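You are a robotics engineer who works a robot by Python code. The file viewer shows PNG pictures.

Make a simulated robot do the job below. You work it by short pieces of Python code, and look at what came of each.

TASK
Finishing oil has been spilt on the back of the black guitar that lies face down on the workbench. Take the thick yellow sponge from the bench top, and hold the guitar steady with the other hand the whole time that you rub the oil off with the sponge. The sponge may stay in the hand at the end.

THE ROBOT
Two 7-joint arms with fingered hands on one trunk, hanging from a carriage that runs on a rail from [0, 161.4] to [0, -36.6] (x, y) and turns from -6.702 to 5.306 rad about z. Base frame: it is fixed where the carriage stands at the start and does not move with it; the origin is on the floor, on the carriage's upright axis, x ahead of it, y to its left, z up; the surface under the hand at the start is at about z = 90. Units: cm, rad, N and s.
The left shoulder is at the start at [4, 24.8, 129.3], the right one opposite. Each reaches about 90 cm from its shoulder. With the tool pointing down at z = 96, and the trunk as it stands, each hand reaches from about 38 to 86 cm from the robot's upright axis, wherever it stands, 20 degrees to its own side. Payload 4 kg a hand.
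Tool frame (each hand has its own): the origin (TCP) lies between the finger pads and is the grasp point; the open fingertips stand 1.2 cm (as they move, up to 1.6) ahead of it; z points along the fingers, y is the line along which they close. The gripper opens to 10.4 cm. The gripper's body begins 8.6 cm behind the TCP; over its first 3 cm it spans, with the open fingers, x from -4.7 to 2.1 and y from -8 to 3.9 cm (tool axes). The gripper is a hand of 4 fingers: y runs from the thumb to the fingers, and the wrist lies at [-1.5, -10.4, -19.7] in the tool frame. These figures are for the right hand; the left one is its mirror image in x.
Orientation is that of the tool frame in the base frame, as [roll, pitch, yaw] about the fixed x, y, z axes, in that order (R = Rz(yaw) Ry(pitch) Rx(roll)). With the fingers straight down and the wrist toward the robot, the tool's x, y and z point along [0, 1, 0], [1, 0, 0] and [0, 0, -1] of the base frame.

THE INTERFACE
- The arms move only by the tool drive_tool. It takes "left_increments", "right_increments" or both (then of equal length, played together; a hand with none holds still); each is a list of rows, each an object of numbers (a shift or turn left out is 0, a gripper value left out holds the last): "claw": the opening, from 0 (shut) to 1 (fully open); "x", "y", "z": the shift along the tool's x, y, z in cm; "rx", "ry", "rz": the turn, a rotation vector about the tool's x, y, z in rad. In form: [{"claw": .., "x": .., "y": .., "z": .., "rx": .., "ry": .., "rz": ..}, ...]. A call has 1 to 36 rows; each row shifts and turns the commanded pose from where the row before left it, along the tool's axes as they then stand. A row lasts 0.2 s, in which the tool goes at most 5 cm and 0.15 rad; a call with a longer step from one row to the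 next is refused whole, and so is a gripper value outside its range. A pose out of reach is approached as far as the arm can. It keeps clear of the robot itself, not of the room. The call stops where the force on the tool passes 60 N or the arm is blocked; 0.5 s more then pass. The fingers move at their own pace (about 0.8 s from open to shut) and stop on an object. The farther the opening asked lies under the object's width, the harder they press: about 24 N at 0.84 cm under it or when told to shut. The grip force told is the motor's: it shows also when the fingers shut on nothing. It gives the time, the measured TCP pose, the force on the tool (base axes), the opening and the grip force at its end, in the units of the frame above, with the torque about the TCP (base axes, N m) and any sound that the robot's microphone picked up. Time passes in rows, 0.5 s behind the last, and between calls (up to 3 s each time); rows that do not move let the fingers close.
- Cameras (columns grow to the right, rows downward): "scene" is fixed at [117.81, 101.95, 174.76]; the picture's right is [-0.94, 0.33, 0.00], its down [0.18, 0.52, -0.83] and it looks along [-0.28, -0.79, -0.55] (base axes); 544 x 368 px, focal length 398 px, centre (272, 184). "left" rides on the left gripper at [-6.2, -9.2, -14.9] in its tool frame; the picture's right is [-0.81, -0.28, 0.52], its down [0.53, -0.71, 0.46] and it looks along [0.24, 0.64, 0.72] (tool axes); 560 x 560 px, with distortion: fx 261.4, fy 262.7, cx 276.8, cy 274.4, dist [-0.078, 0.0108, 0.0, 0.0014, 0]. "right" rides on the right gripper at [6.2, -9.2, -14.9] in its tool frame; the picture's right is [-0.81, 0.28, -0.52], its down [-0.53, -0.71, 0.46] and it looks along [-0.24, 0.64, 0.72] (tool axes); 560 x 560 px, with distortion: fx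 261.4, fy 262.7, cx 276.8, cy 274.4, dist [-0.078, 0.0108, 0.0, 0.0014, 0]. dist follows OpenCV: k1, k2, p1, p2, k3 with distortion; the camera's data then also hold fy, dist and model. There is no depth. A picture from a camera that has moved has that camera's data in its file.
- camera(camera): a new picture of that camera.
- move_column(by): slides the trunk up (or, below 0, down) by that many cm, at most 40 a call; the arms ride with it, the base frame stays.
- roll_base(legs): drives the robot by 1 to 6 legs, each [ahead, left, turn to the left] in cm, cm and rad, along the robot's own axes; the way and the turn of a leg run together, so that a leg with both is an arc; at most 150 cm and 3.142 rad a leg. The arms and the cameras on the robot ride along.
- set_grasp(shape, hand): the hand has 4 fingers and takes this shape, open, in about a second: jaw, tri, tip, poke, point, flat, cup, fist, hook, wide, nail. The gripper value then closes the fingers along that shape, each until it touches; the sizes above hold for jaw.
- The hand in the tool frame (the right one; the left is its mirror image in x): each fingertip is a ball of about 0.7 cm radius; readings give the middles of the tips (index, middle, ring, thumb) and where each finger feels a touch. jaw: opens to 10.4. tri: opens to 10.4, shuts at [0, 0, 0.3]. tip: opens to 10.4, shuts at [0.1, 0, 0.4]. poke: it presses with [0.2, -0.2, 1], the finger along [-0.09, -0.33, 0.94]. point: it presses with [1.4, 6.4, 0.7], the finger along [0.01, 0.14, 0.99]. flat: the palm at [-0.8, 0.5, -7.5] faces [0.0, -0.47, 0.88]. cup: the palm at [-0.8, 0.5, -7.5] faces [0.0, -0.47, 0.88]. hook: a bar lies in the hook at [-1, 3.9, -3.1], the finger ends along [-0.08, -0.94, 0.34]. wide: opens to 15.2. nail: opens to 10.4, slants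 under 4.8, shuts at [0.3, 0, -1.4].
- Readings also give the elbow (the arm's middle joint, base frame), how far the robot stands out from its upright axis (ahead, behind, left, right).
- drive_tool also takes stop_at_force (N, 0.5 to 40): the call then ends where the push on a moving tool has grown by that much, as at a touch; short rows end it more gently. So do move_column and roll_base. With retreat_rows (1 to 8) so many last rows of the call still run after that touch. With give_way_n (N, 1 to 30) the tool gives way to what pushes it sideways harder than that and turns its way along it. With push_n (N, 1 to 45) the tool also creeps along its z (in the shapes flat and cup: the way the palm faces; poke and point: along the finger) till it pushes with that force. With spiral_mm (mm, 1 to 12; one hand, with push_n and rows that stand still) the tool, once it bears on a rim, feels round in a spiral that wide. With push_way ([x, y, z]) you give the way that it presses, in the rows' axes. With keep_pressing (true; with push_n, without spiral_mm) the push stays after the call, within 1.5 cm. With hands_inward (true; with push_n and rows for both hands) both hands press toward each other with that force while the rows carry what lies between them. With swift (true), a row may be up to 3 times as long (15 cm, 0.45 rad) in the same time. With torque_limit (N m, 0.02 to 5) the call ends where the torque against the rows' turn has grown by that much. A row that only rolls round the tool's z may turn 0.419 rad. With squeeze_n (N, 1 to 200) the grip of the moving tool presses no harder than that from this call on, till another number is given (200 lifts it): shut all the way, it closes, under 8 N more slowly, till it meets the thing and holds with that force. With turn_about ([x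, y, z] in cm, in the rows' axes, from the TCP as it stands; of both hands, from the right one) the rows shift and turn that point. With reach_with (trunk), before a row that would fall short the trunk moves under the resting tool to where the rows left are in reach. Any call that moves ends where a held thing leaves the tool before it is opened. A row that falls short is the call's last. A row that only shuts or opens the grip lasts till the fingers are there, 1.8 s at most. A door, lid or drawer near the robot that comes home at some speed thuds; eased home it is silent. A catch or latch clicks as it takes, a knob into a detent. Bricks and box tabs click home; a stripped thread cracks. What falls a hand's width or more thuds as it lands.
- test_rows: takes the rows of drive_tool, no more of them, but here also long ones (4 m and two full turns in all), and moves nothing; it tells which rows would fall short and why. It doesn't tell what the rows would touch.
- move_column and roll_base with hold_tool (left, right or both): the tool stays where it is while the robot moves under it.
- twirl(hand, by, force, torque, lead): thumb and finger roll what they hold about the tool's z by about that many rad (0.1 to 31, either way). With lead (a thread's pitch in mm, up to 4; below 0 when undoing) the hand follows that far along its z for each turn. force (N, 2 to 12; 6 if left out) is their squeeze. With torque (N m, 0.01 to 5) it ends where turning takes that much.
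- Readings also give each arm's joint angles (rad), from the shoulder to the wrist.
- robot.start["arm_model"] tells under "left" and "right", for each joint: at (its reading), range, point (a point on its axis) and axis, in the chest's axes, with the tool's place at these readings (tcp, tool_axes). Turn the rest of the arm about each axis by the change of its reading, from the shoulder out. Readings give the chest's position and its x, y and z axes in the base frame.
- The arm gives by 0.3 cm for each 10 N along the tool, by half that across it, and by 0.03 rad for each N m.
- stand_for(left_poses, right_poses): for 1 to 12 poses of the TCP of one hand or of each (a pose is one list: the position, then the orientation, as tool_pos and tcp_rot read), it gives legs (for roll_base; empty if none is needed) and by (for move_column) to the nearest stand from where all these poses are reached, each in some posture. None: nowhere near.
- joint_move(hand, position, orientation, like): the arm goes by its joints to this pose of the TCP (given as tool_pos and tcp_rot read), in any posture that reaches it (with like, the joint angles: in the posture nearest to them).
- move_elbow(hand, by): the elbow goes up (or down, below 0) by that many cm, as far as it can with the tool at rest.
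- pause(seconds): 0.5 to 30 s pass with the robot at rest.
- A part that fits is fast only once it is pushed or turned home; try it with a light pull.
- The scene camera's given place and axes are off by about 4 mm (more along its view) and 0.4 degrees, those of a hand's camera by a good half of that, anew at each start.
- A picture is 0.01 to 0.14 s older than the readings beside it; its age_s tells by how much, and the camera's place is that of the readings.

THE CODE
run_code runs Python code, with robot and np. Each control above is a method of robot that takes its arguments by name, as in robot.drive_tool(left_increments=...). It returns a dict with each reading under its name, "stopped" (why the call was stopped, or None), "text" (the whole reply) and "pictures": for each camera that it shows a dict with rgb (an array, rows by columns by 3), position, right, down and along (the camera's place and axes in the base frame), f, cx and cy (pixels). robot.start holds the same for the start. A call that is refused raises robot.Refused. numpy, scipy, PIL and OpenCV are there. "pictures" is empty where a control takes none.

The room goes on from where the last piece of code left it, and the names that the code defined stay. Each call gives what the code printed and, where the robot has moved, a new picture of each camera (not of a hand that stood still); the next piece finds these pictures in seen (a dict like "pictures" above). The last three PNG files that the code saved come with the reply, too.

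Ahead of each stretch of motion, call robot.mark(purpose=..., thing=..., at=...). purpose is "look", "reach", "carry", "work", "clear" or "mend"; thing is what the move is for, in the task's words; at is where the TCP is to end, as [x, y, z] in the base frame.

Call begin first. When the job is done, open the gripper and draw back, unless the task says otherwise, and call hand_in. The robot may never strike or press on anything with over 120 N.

Request:
begin()

```text
The code runs in /workdir/runs/start0.
time: 0.0
left_tool_pos: [45.3, 33.05, 113.86]
left_tcp_rot: [3.141, 0.001, 1.569]
left_wrist_force: [-0.7, 0.3, 1.0]
left_moment: [0.01, 0.03, -0.01]
left_gripper_width: 10.35
left_gripper_force: 0.1
left_shape: jaw
left_fingertips: [[-0.66, 5.81, 0.25], [1.07, 5.87, 0.43], [2.8, 6.04, -0.03], [0.01, -5.9, 0.21]]
left_joint angles: [0.302, 0.833, 0.087, 2.323, 0.838, -1.805, 0.496]
left_elbow: [13.32, 49.07, 109.5]
right_tool_pos: [62.23, -10.68, 120.22]
right_tcp_rot: [3.141, -0.001, 1.571]
right_wrist_force: [-0.6, 0.0, -0.5]
right_moment: [-0.02, -0.03, 0.03]
right_gripper_width: 10.36
right_gripper_force: 0.0
right_shape: jaw
right_fingertips: [[0.5, 5.81, 0.27], [-1.09, 5.86, 0.46], [-2.71, 5.87, -0.04], [-0.08, -5.91, 0.19]]
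right_joint angles: [1.344, 0.487, -0.984, 1.637, -2.313, 1.674, -2.264]
right_elbow: [33.6, -37.62, 124.19]
trunk travel left (down, up): [-57.5, 18.8]
robot x, y, heading: [0.06, -0.16, 0.002]
stands out: [70.0, 9.4, 57.2, 45.8]
chest position: [0.03, -0.12, 129.28]
chest axes: [[1.0, 0.0, 0.0], [0.0, 1.0, 0.0], [0.0, 0.0, 1.0]]
at 0 s; pictures: scene, right, left
```

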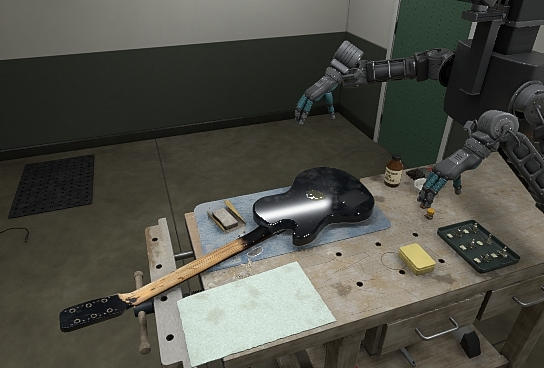

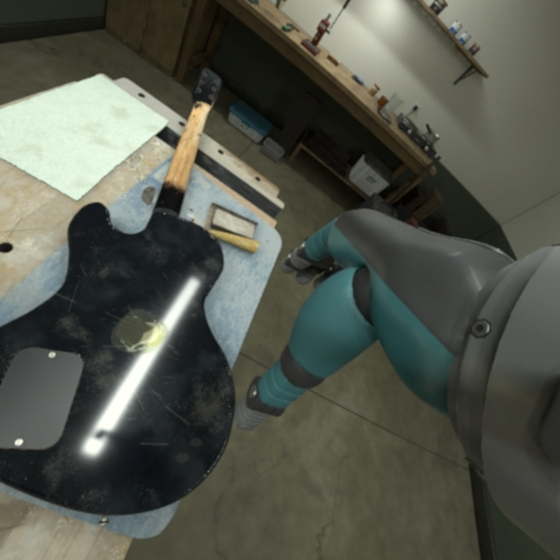

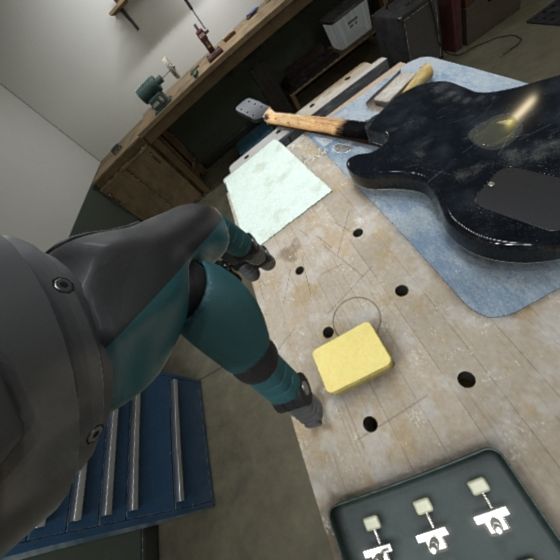

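```python
import numpy as np, cv2
from PIL import Image
S=robot.start
print(S.keys())
for k,p in S['pictures'].items():
    print(k,{a:(b if a!='rgb' else b.shape) for a,b in p.items()})
print(S['arm_model'])
P0=S['pictures']
def up(p,name,box=None,s=3):
    im=Image.fromarray(p['rgb'])
    if box: im=im.crop(box)
    im=im.resize((int(im.width*s),int(im.height*s)),Image.BICUBIC); im.save(name)
up(P0['scene'],'s.png',(180,130,544,368),4)
up(P0['left'],'l.png',None,2)
up(P0['right'],'r.png',None,2)
```

```text
dict_keys(['stopped', 'text', 'time', 'left_tool_pos', 'left_tcp_rot', 'left_wrist_force', 'left_moment', 'left_gripper_width', 'left_gripper_force', 'left_shape', 'left_fingertips', 'left_joint angles', 'left_elbow', 'right_tool_pos', 'right_tcp_rot', 'right_wrist_force', 'right_moment', 'right_gripper_width', 'right_gripper_force', 'right_shape', 'right_fingertips', 'right_joint angles', 'right_elbow', 'trunk travel left (down, up)', 'robot x, y, heading', 'stands out', 'chest position', 'chest axes', 'pictures', 'arm_model'])
scene {'position': array([117.81, 101.95, 174.76]), 'right': array([-0.9442,  0.3295,  0.    ]), 'down': array([ 0.1813,  0.5195, -0.835 ]), 'along': array([-0.2751, -0.7884, -0.5502]), 'f': 398.3, 'cx': 272.0, 'cy': 184.0, 'age_s': 0.107, 'rgb': (368, 544, 3)}
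right {'position': array([ 53.05,  -4.44, 135.18]), 'right': array([ 0.2747, -0.8101,  0.5181]), 'down': array([-0.7133, -0.5329, -0.4551]), 'along': array([ 0.6447, -0.2446, -0.7242]), 'f': 261.4, 'cx': 276.8, 'cy': 274.4, 'fy': 262.7, 'dist': array([-0.078 ,  0.0108,  0.    ,  0.0014,  0.    ]), 'model': 'radial', 'age_s': 0.05, 'rgb': (560, 560, 3)}
left {'position': array([ 36.08,  26.78, 128.68]), 'right': array([-0.2763, -0.8104, -0.5165]), 'down': array([-0.7139,  0.5329, -0.4542]), 'along': array([ 0.6434,  0.2433, -0.7258]), 'f': 261.4, 'cx': 276.8, 'cy': 274.4, 'fy': 262.7, 'dist': array([-0.078 ,  0.0108,  0.    ,  0.0014,  0.    ]), 'model': 'radial', 'age_s': 0.025, 'rgb': (560, 560, 3)}
{'left': {'at': [0.30247, 0.8327, 0.08657, 2.32338, 0.83846, -1.80519, 0.49637], 'range': [[-1.15192, 2.96706], [-0.40143, 2.56563], [-2.56563, 2.56563], [0.03491, 2.51327], [-2.86234, 2.86234], [-2.00713, 2.00713], [-3.00197, 3.00197]], 'point': [[4.0, 17.65, 0.0], [4.0, 24.83, 0.0], [5.95, 32.03, -6.25], [13.37, 49.01, -19.74], [21.89, 45.58, -12.55], [34.88, 34.51, 4.19], [38.19, 34.51, -0.21]], 'axis': [[0.0, -1.0, 0.0], [0.9546, 0.0, 0.2979], [-0.2004, -0.7398, 0.6423], [0.3021, -0.6703, -0.6778], [-0.5432, 0.4632, -0.7002], [-0.3804, -0.8793, -0.2865], [-0.6018, 0.0001, 0.7986]], 'slides': [False, False, False, False, False, False, False], 'tcp': [45.32, 33.01, -15.54], 'tool_axes': [[0.0001, 1.0, -0.0001], [1.0, -0.0001, 0.0], [0.0, -0.0001, -1.0]]}, 'right': {'at': [1.34373, 0.48607, -0.98384, 1.63642, -2.31221, 1.67325, -2.26387], 'range': [[-1.15192, 2.96706], [-0.40143, 2.56563], [-2.56563, 2.56563], [0.03491, 2.51327], [-2.86234, 2.86234], [-2.00713, 2.00713], [-3.00197, 3.00197]], 'point': [[4.0, -17.65, 0.0], [4.0, -24.83, 0.0], [12.39, -29.37, -1.94], [33.5, -37.72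, -5.07], [41.27, -30.4, -0.37], [51.93, -12.11, 10.73], [55.24, -12.1, 6.33]], 'axis': [[0.0, -1.0, 0.0], [-0.2251, 0.0, -0.9743], [0.8615, -0.4672, -0.199], [-0.0646, -0.4897, 0.8695], [0.4461, 0.7653, 0.4641], [-0.6147, 0.6389, -0.4625], [0.6015, 0.0004, -0.7989]], 'slides': [False, False, False, False, False, False, False], 'tcp': [62.36, -10.6, -9.0], 'tool_axes': [[-0.0002, 1.0, 0.0003], [1.0, 0.0002, -0.0004], [-0.0004, 0.0003, -1.0]]}}
at 0 s; pictures: s.png, l.png, r.png
```

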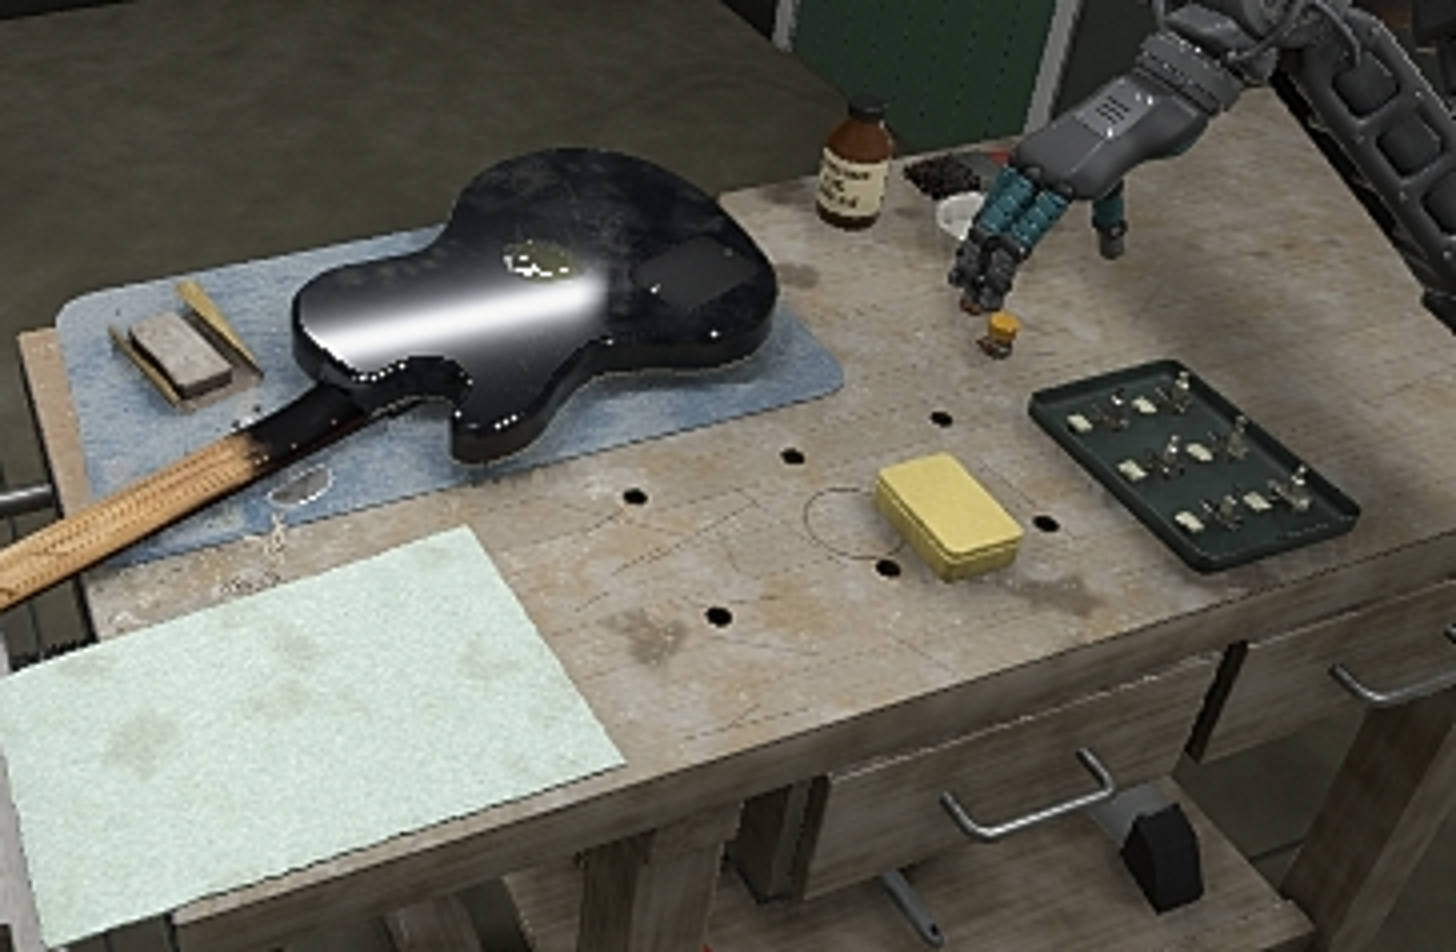

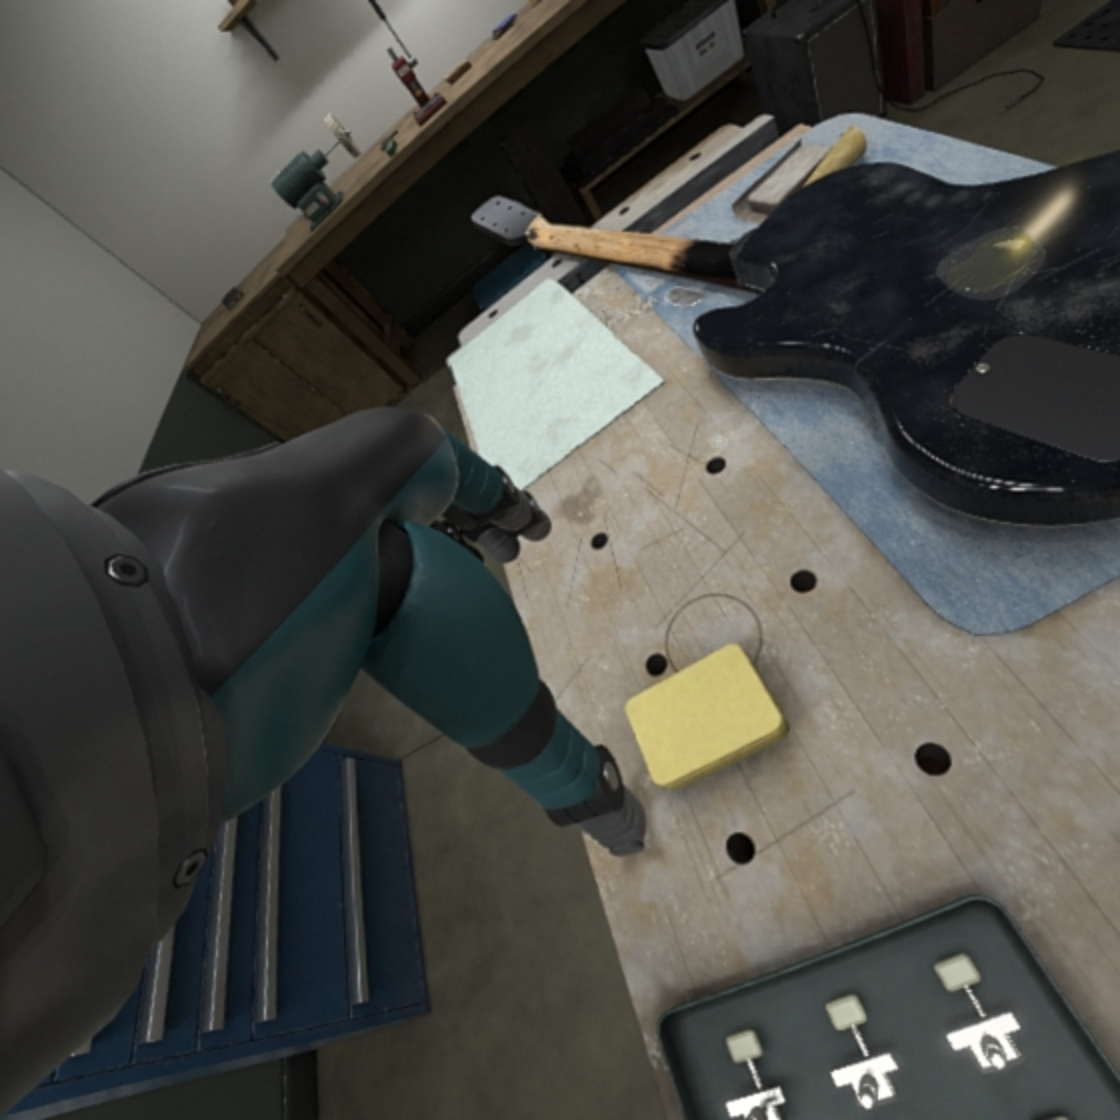

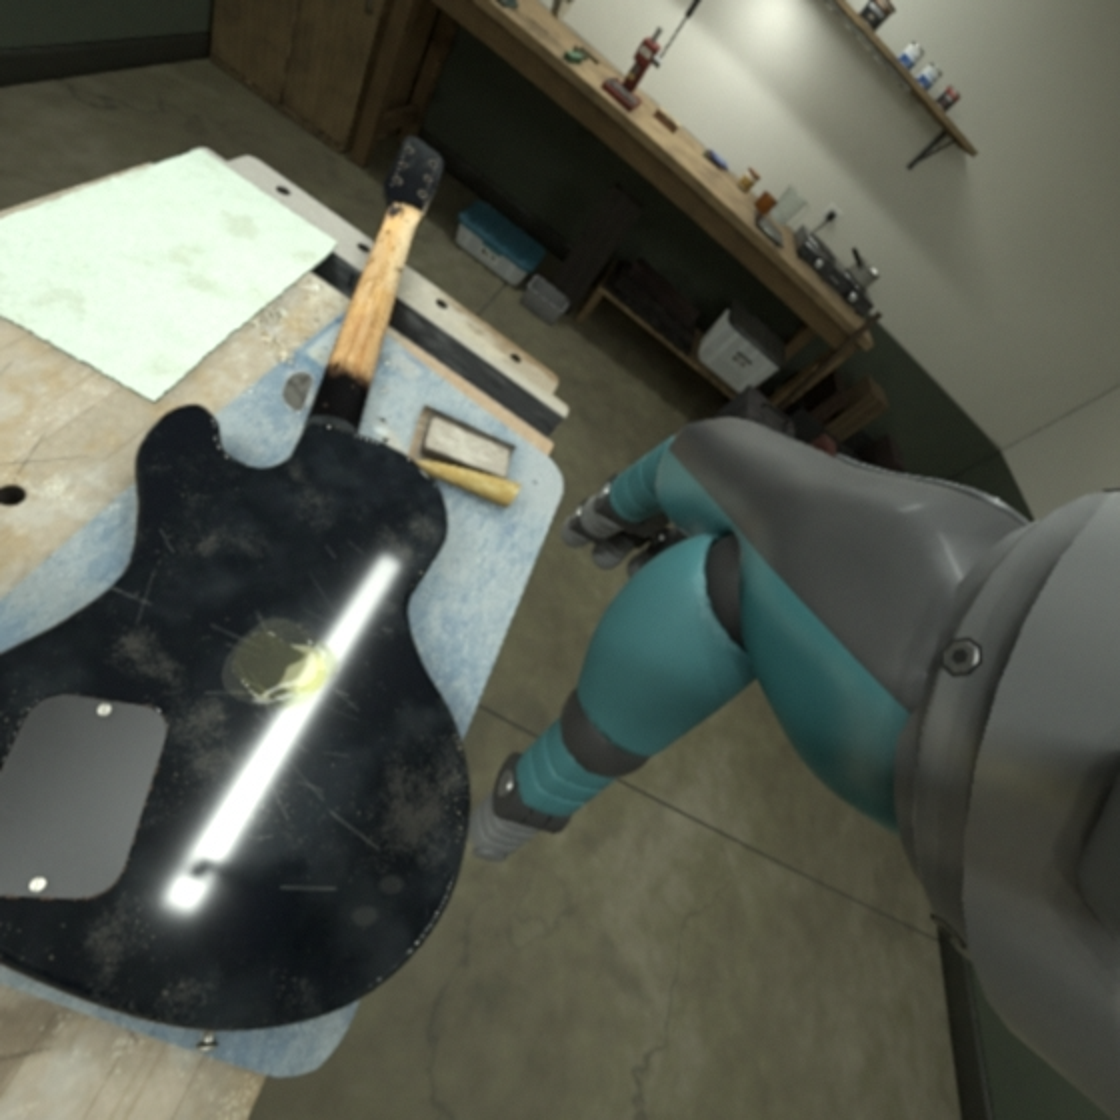

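```python
from scipy.spatial.transform import Rotation as Rot
def Kmat(p): return np.array([[p['f'],0,p['cx']],[0,p.get('fy',p['f']),p['cy']],[0,0,1.]])
def CR(p): return np.array([p['right'],p['down'],p['along']],float)
def ray(p,u,v):
    d=np.array(p.get('dist',np.zeros(5)),float)
    x=cv2.undistortPointsIter(np.array([[[u,v]]],float),Kmat(p),d,None,None,(3,100,1e-9))[0,0]
    r=CR(p).T@np.array([x[0],x[1],1]); return np.array(p['position'],float),r/np.linalg.norm(r)
def onz(p,u,v,z):
    o,r=ray(p,u,v); return o+r*(z-o[2])/r[2]
def proj(p,X):
    X=np.atleast_2d(np.array(X,float)); c=(X-np.array(p['position']))@CR(p).T
    uv,_=cv2.projectPoints(c,np.zeros(3),np.zeros(3),Kmat(p),np.array(p.get('dist',np.zeros(5)),float)); return uv[:,0]
def tri(*obs):
    A=np.zeros((3,3));b=np.zeros(3);rs=[ray(*o) for o in obs]
    for o,r in rs:
        M=np.eye(3)-np.outer(r,r);A+=M;b+=M@o
    X=np.linalg.solve(A,b)
    return X.round(2),[round(float(np.linalg.norm(np.cross(X-o,r))),2) for o,r in rs]
sc,L,R=P0['scene'],P0['left'],P0['right']
s=lambda u,v:(sc,180+u/4-0.375,130+v/4-0.375)
l=lambda u,v:(L,u/2-.25,v/2-.25)
r=lambda u,v:(R,u/2-.25,v/2-.25)
print('oil',tri(s(541,261),l(992,263),r(279,661)))
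print('screw',tri(s(655,289),l(982,368),r(104,709)))
print('hole',tri(s(635,496),l(716,465),r(10,495)))
print('hole',tri(s(793,457),l(803,581)))
print('hole',tri(s(888,568),l(656,664)))
print('hole',tri(s(1045,523),l(740,848)))
print('hole',tri(s(941,418),l(933,759)))
print('hole',tri(s(719,616),l(599,541)))
print('cloth',tri(s(467,526),l(663,381),r(156,401)))
print('sponge',tri(s(873,467),l(737,642)))
print('sponge',tri(s(945,451),l(787,724)))
print('sponge',tri(s(1026,531),l(661,790)))
print('sponge',tri(s(947,560),l(622,705)))
def ortho(p,z,x0,x1,y0,y1,k=12):
    # up = +x, left = +y
    xs=np.arange(x1,x0,-1/k); ys=np.arange(y1,y0,-1/k)
    Y,X=np.meshgrid(ys,xs)
    uv=proj(p,np.c_[X.ravel(),Y.ravel(),np.full(X.size,z)]).reshape(X.shape+(2,)).astype(np.float32)
    im=cv2.remap(np.ascontiguousarray(p['rgb']),uv[...,0],uv[...,1],cv2.INTER_CUBIC)
    return im
def grid(im,x0,x1,y0,y1,k,st=5):
    im=im.copy()
    for x in range(int(np.ceil(x0/st))*st,int(x1)+1,st):
        v=int((x1-x)*k); cv2.line(im,(0,v),(14,v),(255,0,0),1); cv2.putText(im,str(x),(15,v+4),0,.4,(255,0,0),1)
        for y in range(int(np.ceil(y0/st))*st,int(y1)+1,st): cv2.circle(im,(int((y1-y)*k),v),1,(255,0,0),-1)
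    for y in range(int(np.ceil(y0/st))*st,int(y1)+1,st):
        u=int((y1-y)*k); cv2.putText(im,str(y),(u-8,12),0,.4,(255,0,0),1)
    return im
```

```text
oil (array([65.59, -1.82, 94.8 ]), [0.43, 0.57, 0.23])
screw (array([58.08,  5.29, 94.79]), [0.4, 0.5, 0.34])
hole (array([68.34, 22.47, 89.11]), [0.31, 0.48, 0.31])
hole (array([54.41, 22.4 , 88.78]), [0.28, 0.28])
hole (array([54.49, 35.54, 88.97]), [0.17, 0.17])
hole (array([40.21, 35.5 , 88.76]), [0.04, 0.04])
hole (array([40.08, 22.25, 88.51]), [0.1, 0.1])
hole (array([68.61, 35.54, 89.1 ]), [0.26, 0.26])
cloth (array([82.13, 21.41, 89.43]), [0.39, 0.47, 0.13])
sponge (array([51.58, 28.7 , 92.03]), [0.0, 0.0])
sponge (array([45.11, 28.68, 91.78]), [0.08, 0.08])
sponge (array([44.96, 38.15, 91.94]), [0.0, 0.0])
sponge (array([51.86, 38.54, 91.63]), [0.09, 0.09])
at 0 s; pictures: none, as the robot has not moved
```

```python
b=(35,100,-25,25)
ims=[grid(ortho(p,94.8,*b,k=10),*b,10) for p in (R,L,sc)]
Image.fromarray(np.hstack(ims)).save('g.png')
b=(38,58,23,45)
ims=[grid(ortho(p,91.9,*b,k=30),*b,30,2) for p in (L,sc)]
Image.fromarray(np.hstack(ims)).save('sp.png')
up(L,'l.png',(290,300,420,420),8)
```

```text
at 0 s; pictures: g.png, sp.png, l.png
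```

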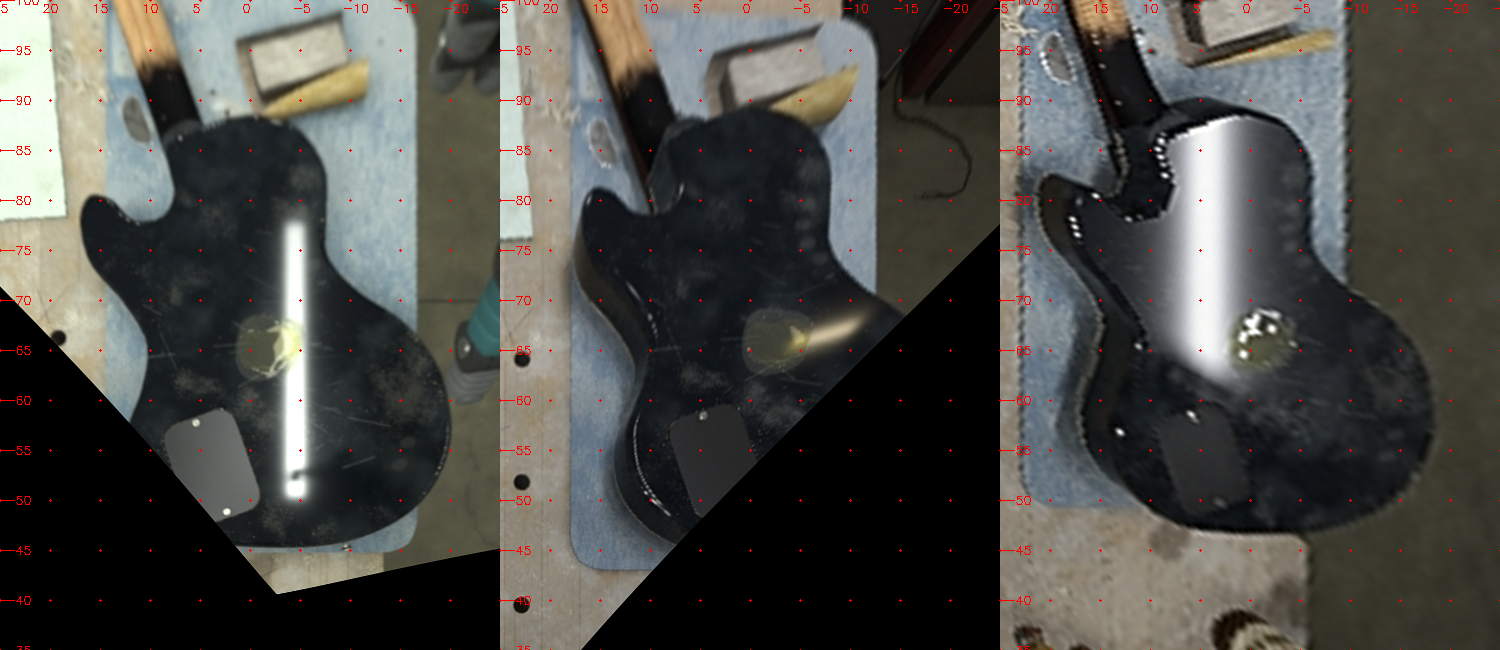

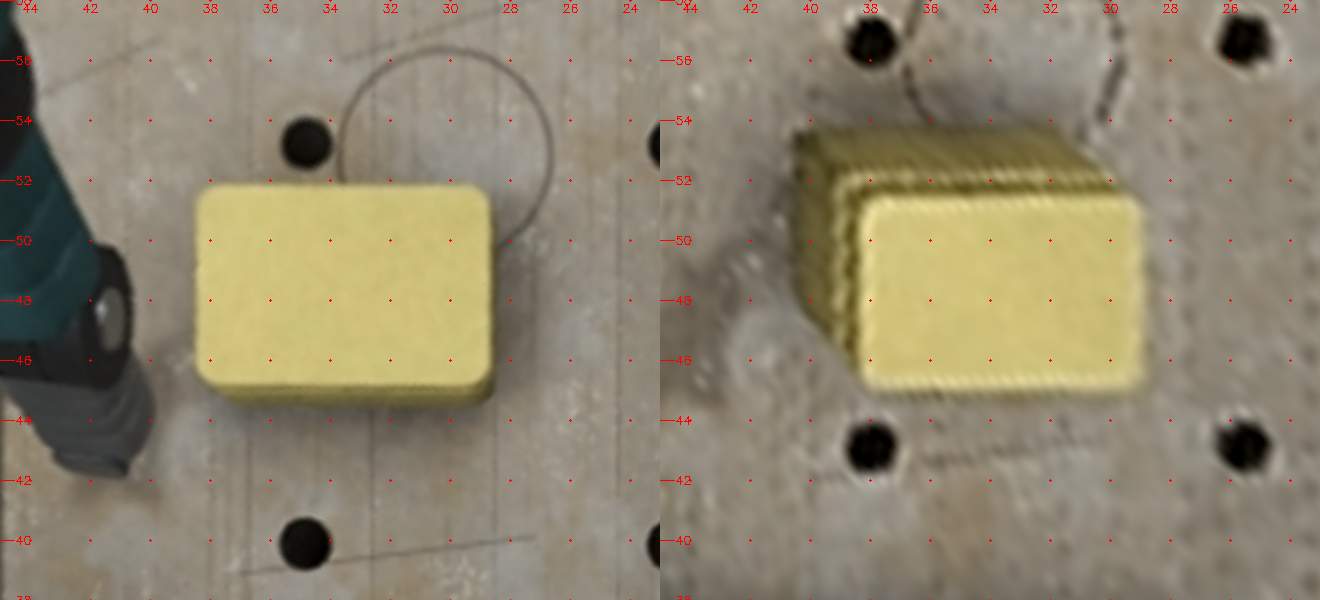

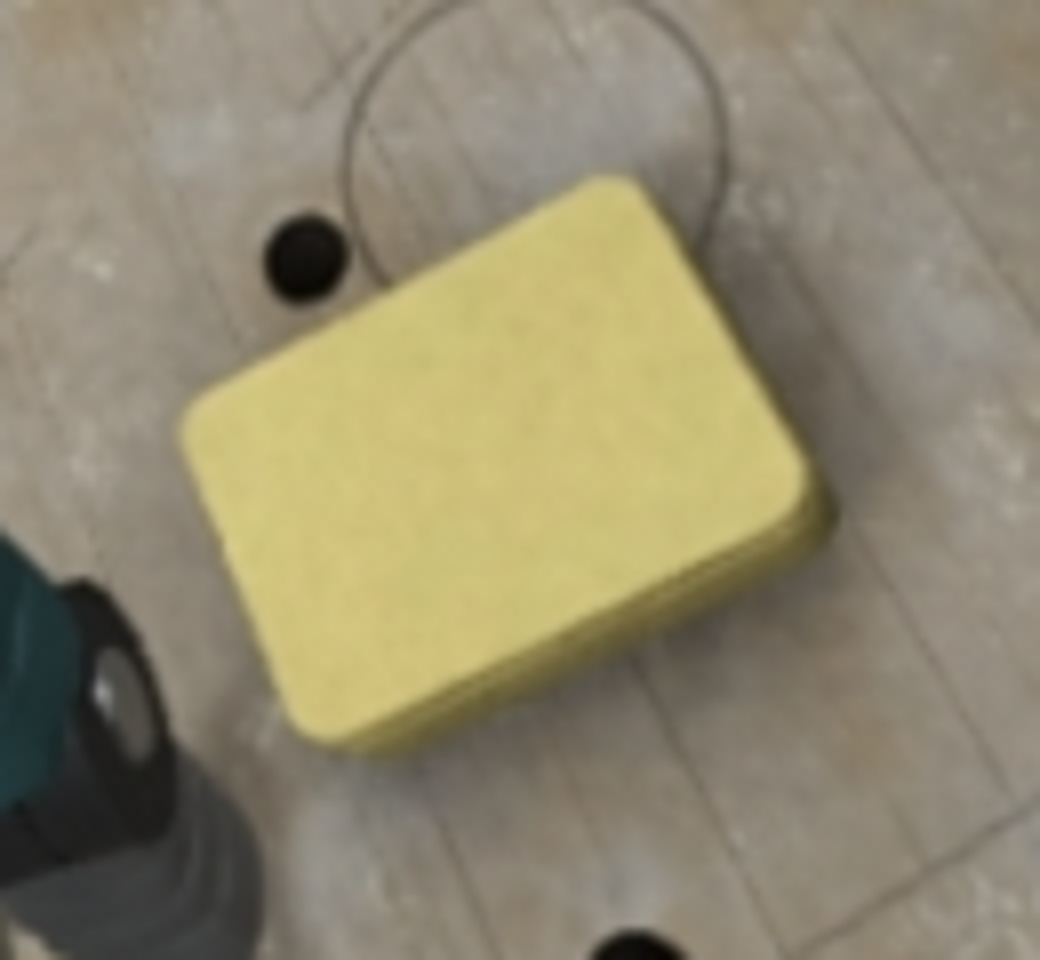

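```python
print('bottle',onz(*s(846,215),88.9), 'cup',onz(*s(965,230),88.9))
def Rof(rpy): return Rot.from_euler('xyz',rpy)
def down(head): return Rof([np.pi,0,np.pi/2+np.radians(head)])
def pose(st,h): return np.array(st[h+'_tool_pos'],float),Rof(st[h+'_tcp_rot'])
def rows_from(p0,R0,poses):
    out=[];p,Rr=np.array(p0,float),R0
    for q in poses:
        d=Rr.inv().apply(np.array(q[0])-p); w=(Rr.inv()*q[1]).as_rotvec()
        row=dict(x=float(d[0]),y=float(d[1]),z=float(d[2]),rx=float(w[0]),ry=float(w[1]),rz=float(w[2]))
        if len(q)>2 and q[2] is not None: row['claw']=float(q[2])
        out.append(row);p,Rr=np.array(q[0],float),q[1]
    return out
def bez(pts,t):
    pts=[np.array(a,float) for a in pts]
    while len(pts)>1: pts=[(1-t)*a+t*b for a,b in zip(pts[:-1],pts[1:])]
    return pts[0]
def curve(pts,R0,R1,n,c0=None,c1=None):
    w=(R0.inv()*R1).as_rotvec();out=[]
    for i in range(1,n+1):
        u=i/n;t=0.5*u+0.5*(3*u*u-2*u**3)
        out.append((bez(pts,t),R0*Rot.from_rotvec(w*t),None if c0 is None else c0+(c1-c0)*t))
    return out
def show(st,keys=('tool_pos','tcp_rot','wrist_force','moment','gripper_width','gripper_force')):
    print(st['text'])
pl,Rl=pose(S,'left');pr,Rr=pose(S,'right')
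Lp=curve([pl,[48.4,33.1,106],[48.4,33.1,97]],Rl,down(0),10)
Rp=curve([pr,[51.5,-8.5,112],[51.5,-8.5,100]],Rr,down(40),10,1,0.45)
print(robot.test_rows(left_increments=rows_from(pl,Rl,Lp),right_increments=rows_from(pr,Rr,Rp))['text'])
for hd in (-45,-60):
    Rw=down(hd);c=np.array([65.5,-2,97.2]);ty=Rw.apply([0,1,0]);tx=Rw.apply([1,0,0])
    LL=Lp+[([48.4,33.1,91.3],down(0)),([48.4,33.1,102],down(0)),(c+[0,0,5],Rw),(c,Rw),(c+6*ty+2.5*tx,Rw),(c+6*ty-2.5*tx,Rw),(c-6*ty-2.5*tx,Rw),(c-6*ty+2.5*tx,Rw)]
    RR=Rp+[([51.5,-8.5,96.2],down(40))]*8
    print(hd,robot.test_rows(left_increments=rows_from(pl,Rl,LL),right_increments=rows_from(pr,Rr,RR))['text'])
```

```text
bottle [30.55946333 -6.08750826 88.9       ] cup [ 2.11786834e+01 -1.22553619e-02  8.89000000e+01]
every row is in reach
left fingertips at the last pose, as now bent (base frame): [[54.2, 32.5, 96.6], [54.3, 34.2, 96.5], [54.4, 35.9, 96.9], [42.5, 33.1, 96.7]]
right fingertips at the last pose, as now bent (base frame): [[55.7, -4.2, 99.8], [56.8, -5.5, 99.7], [57.9, -6.8, 100.1], [47.1, -12.2, 99.9]]
-45 every row is in reach
left fingertips at the last pose, as now bent (base frame): [[66.8, -0.5, 96.7], [68.0, 0.6, 96.6], [69.3, 1.8, 97.1], [58.9, 8.2, 96.9]]
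right fingertips at the last pose, as now bent (base frame): [[55.7, -4.3, 96.0], [56.8, -5.5, 95.9], [57.9, -6.8, 96.3], [47.1, -12.2, 96.1]]
-60 every row is in reach
left fingertips at the last pose, as now bent (base frame): [[67.1, -0.9, 96.7], [68.6, -0.1, 96.6], [70.2, 0.7, 97.0], [61.8, 9.6, 96.9]]
right fingertips at the last pose, as now bent (base frame): [[55.7, -4.3, 96.0], [56.8, -5.5, 95.9], [57.9, -6.8, 96.3], [47.1, -12.2, 96.1]]
at 0 s; pictures: scene
```

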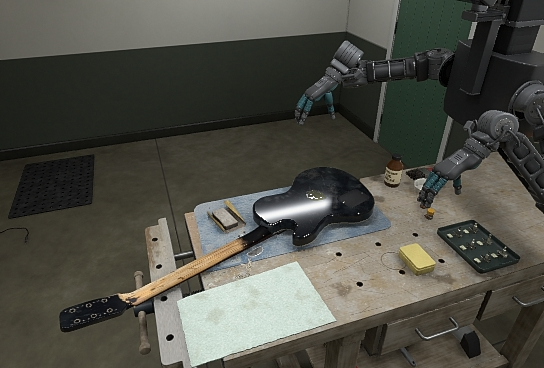

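```python
robot.mark(purpose="reach",thing="thick yellow sponge",at=[48.4,33.1,91.3])
st=robot.drive_tool(left_increments=rows_from(pl,Rl,Lp),right_increments=rows_from(pr,Rr,Rp))
print(st['text'])
P1=st['pictures']
cl=(np.array(Lp[-1][0]),Lp[-1][1]);cr=(np.array(Rp[-1][0]),Rp[-1][1])
b=(38,58,23,45)
ims=[grid(ortho(p,91.9,*b,k=30),*b,30,2) for p in (L,P1['left'])]
Image.fromarray(np.hstack(ims)).save('sp.png')
```

```text
time: 2.5
left_tool_pos: [48.5, 32.97, 96.89]
left_tcp_rot: [3.141, 0.001, 1.569]
left_wrist_force: [0.3, -0.1, 0.2]
left_moment: [-0.02, 0.03, -0.03]
left_gripper_width: 10.39
left_gripper_force: 0.1
left_shape: jaw
left_fingertips: [[-0.66, 5.81, 0.25], [1.07, 5.87, 0.43], [2.8, 6.04, -0.03], [0.01, -5.9, 0.21]]
left_joint angles: [-0.01, 0.738, -0.031, 2.152, 0.553, -1.368, 0.408]
left_elbow: [6.63, 46.53, 104.94]
right_tool_pos: [51.6, -8.4, 100.07]
right_tcp_rot: [-3.138, 0.004, 2.27]
right_wrist_force: [-0.2, 0.8, 0.4]
right_moment: [0.01, 0.01, -0.01]
right_gripper_width: 4.88
right_gripper_force: 0.6
right_shape: jaw
right_fingertips: [[0.58, 3.09, 0.41], [-1.19, 3.11, 0.4], [-2.67, 3.11, -0.04], [0.02, -3.2, 0.25]]
right_joint angles: [0.935, 0.763, -1.105, 1.967, -2.225, 1.134, -2.745]
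right_elbow: [25.14, -45.16, 115.24]
left joints allow a turn about the tool's z of: [3.665, -1.571]
right joints allow a turn about the tool's z of: [5.76, -0.175]
trunk travel left (down, up): [-57.5, 18.8]
robot x, y, heading: [0.06, -0.16, 0.002]
stands out: [58.7, 9.4, 54.6, 52.9]
chest position: [0.03, -0.12, 129.26]
chest axes: [[1.0, 0.0, 0.0], [0.0, 1.0, 0.0], [0.0, 0.0, 1.0]]
Traceback (most recent call last):
  File "code5", line 8, in <module>
    ims=[grid(ortho(p,91.9,*b,k=30),*b,30,2) for p in (L,P1['left'])]
                                                         ~~^^^^^^^^
KeyError: 'left'
at 2 s; pictures: scene, right, left
```

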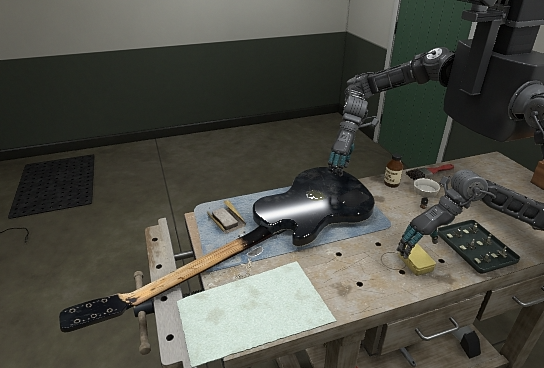

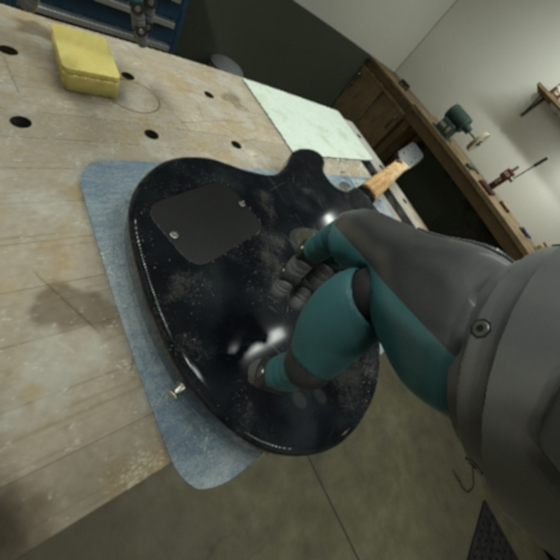

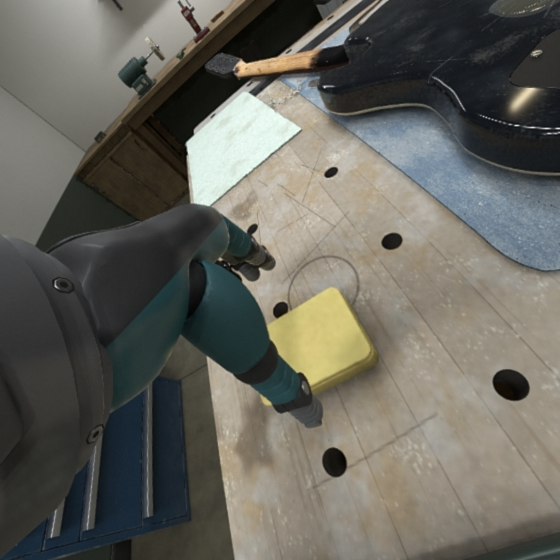

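```python
P1=dict(seen);L1,R1=P1['left'],P1['right']
b=(38,58,23,45)
ims=[grid(ortho(p,91.9,*b,k=30),*b,30,2) for p in (L,L1)]
Image.fromarray(np.hstack(ims)).save('sp.png')
up(R1,'r.png',(30,10,170,120),8)
up(L1,'l.png',(250,270,400,420),7)
for a,b_ in [((803,581),(391.5,241)),((740,848),(334,462)),((933,759),(511,384.5)),((716,465),(331,172.5))]:
    print(tri(l(*a),(L1,*b_)))
print('screw',tri(r(104,709),(R1,242,203.5),l(982,368)),tri(r(38,884),(R1,173.5,235)))
```

```text
(array([53.98, 22.32, 90.13]), [0.0, 0.0])
(array([40.09, 35.32, 89.71]), [0.0, 0.0])
(array([40.  , 22.34, 90.14]), [0.02, 0.02])
(array([68.12, 22.23, 89.93]), [0.02, 0.02])
screw (array([57.83,  5.24, 95.74]), [0.17, 0.17, 0.11]) (array([49.07,  2.05, 96.1 ]), [0.09, 0.09])
at 2 s; pictures: sp.png, r.png, l.png
```

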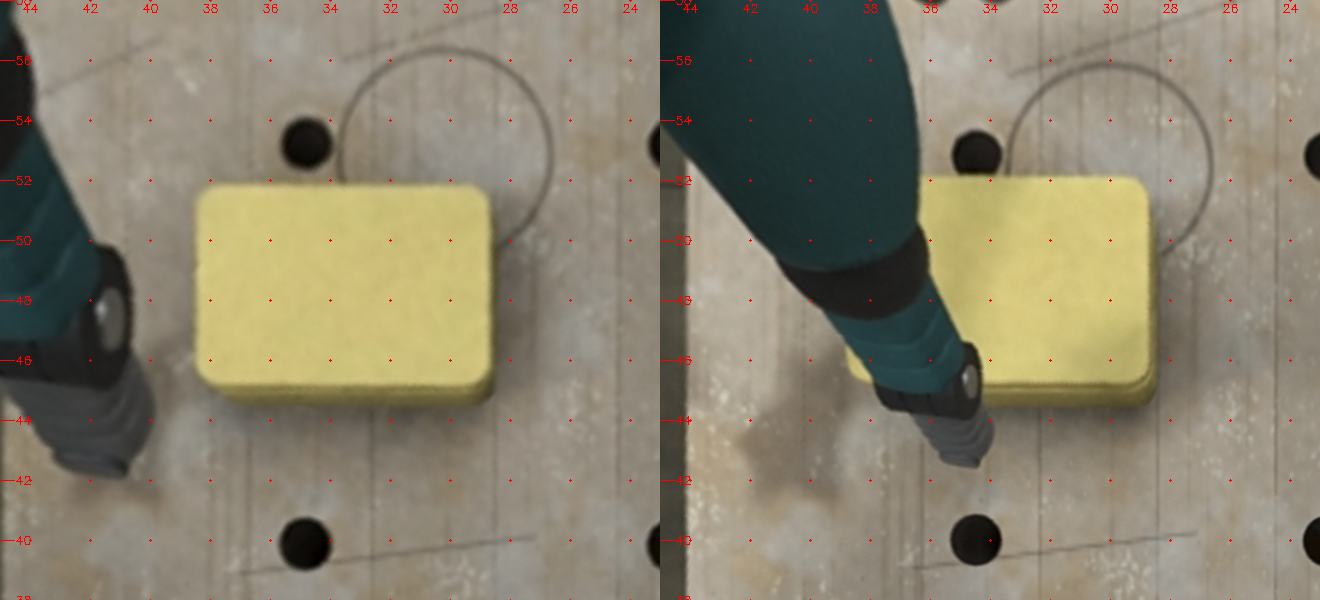

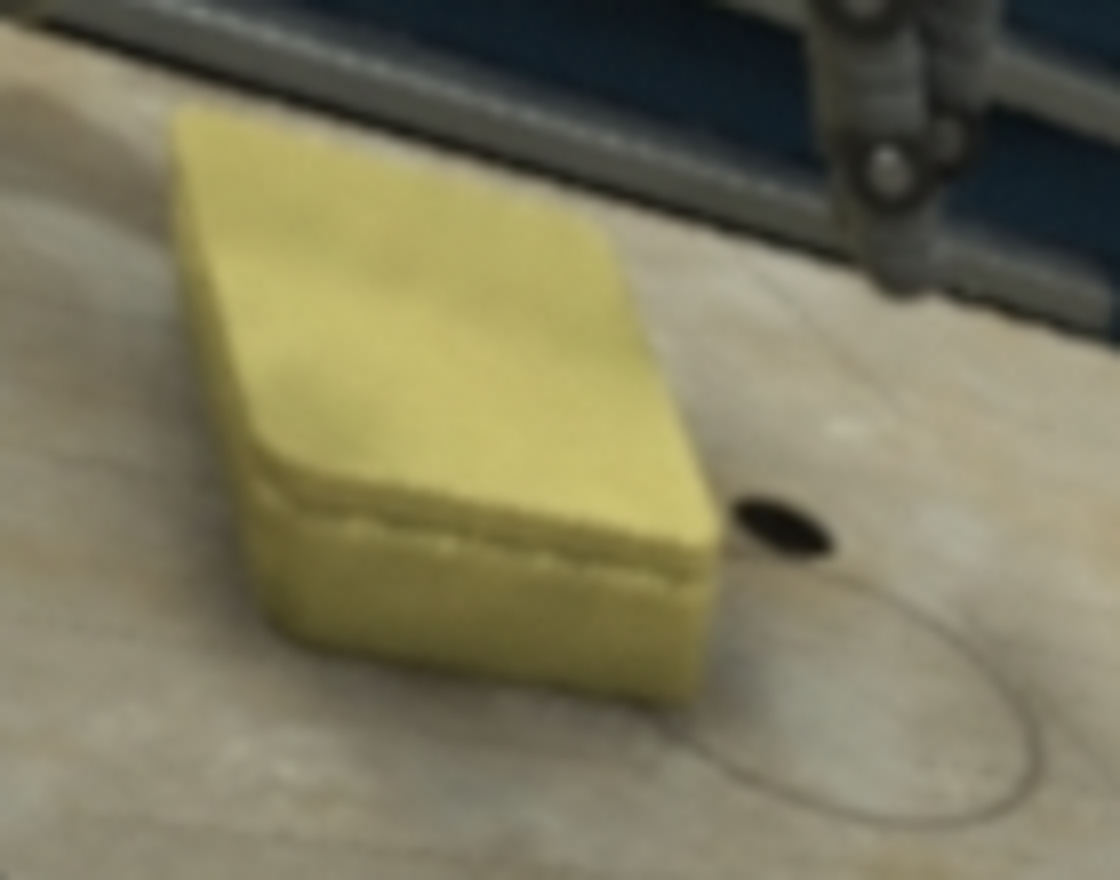

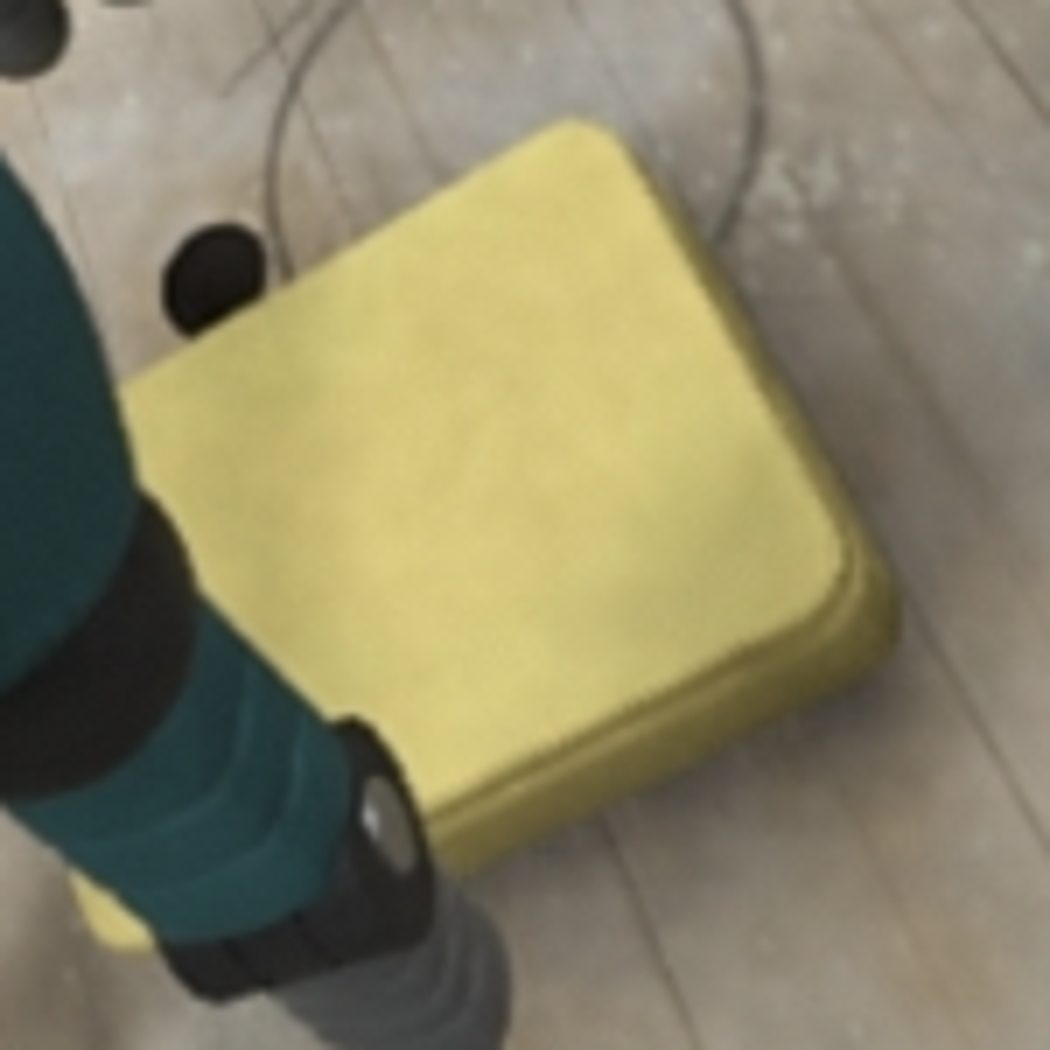

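```python
robot.mark(purpose="reach",thing="thick yellow sponge",at=[48.1,32.95,92.2])
g=np.array([48.05,33.05,92.3])
path=curve([cl[0],[48.05,33.05,95],g],cl[1],down(0),4,1.0,0.85)+[(g,down(0),0.0)]
st=robot.drive_tool(left_increments=rows_from(*cl,path))
cl=(g,down(0))
print(st['text'])
```

```text
time: 5.2
left_tool_pos: [48.12, 32.99, 92.11]
left_tcp_rot: [3.141, 0.001, 1.569]
left_wrist_force: [0.0, 0.0, -0.6]
left_moment: [0.0, 0.0, -0.01]
left_gripper_width: 5.61
left_gripper_force: 0.1
left_shape: jaw
left_fingertips: [[-0.62, 3.23, 0.42], [1.17, 3.01, 0.33], [2.58, 3.12, -0.02], [-0.09, -3.98, 0.33]]
left_joint angles: [-0.082, 0.709, -0.059, 2.096, 0.487, -1.25, 0.396]
left_elbow: [4.92, 45.86, 104.36]
right_tool_pos: [51.61, -8.4, 100.12]
right_tcp_rot: [-3.139, 0.003, 2.268]
right_wrist_force: [0.3, 0.4, -0.6]
right_moment: [0.01, 0.02, -0.02]
right_gripper_width: 4.72
right_gripper_force: 0.0
right_shape: jaw
right_fingertips: [[0.62, 2.97, 0.38], [-1.19, 3.11, 0.4], [-2.67, 3.11, -0.04], [-0.03, -3.15, 0.25]]
right_joint angles: [0.935, 0.763, -1.105, 1.967, -2.227, 1.136, -2.744]
right_elbow: [25.14, -45.16, 115.24]
left joints allow a turn about the tool's z of: [3.665, -1.745]
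trunk travel left (down, up): [-57.5, 18.8]
robot x, y, heading: [0.06, -0.16, 0.002]
stands out: [58.7, 9.4, 53.7, 52.9]
chest position: [0.03, -0.12, 129.26]
chest axes: [[1.0, 0.0, 0.0], [0.0, 1.0, 0.0], [0.0, 0.0, 1.0]]
at 5 s; pictures: scene, left
```

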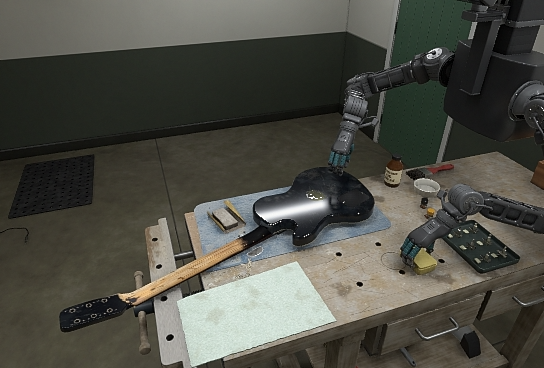

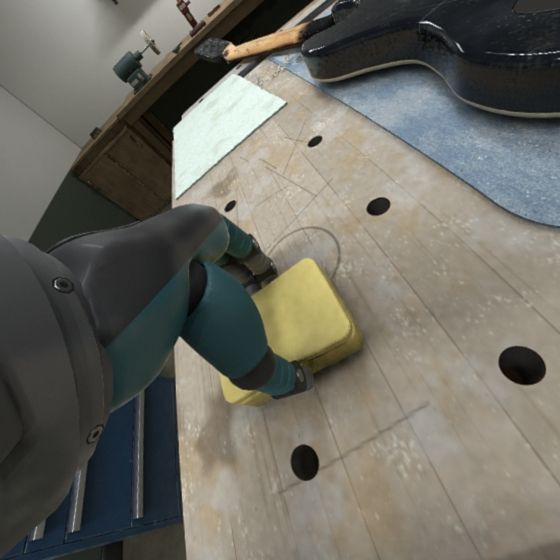

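```python
L2=seen['left']
c=robot.camera(camera='right');print(c['text']);R2=c['pictures']['right']
up(R2,'r.png',(30,0,170,110),8)
c=robot.camera(camera='left');print(c['text']);L3=c['pictures']['left']
a=Image.fromarray(L2['rgb']).crop((200,220,390,430)).resize((760,840),Image.BICUBIC)
b_=Image.fromarray(L3['rgb']).crop((200,220,390,430)).resize((760,840),Image.BICUBIC)
Image.fromarray(np.hstack([a,b_])).save('l.png')
b=(38,58,23,45)
ims=[grid(ortho(p,93,*b,k=30),*b,30,2) for p in (L1,L3)]
Image.fromarray(np.hstack(ims)).save('sp.png')
```

```text
taken
taken
at 8 s; pictures: r.png, l.png, sp.png
```

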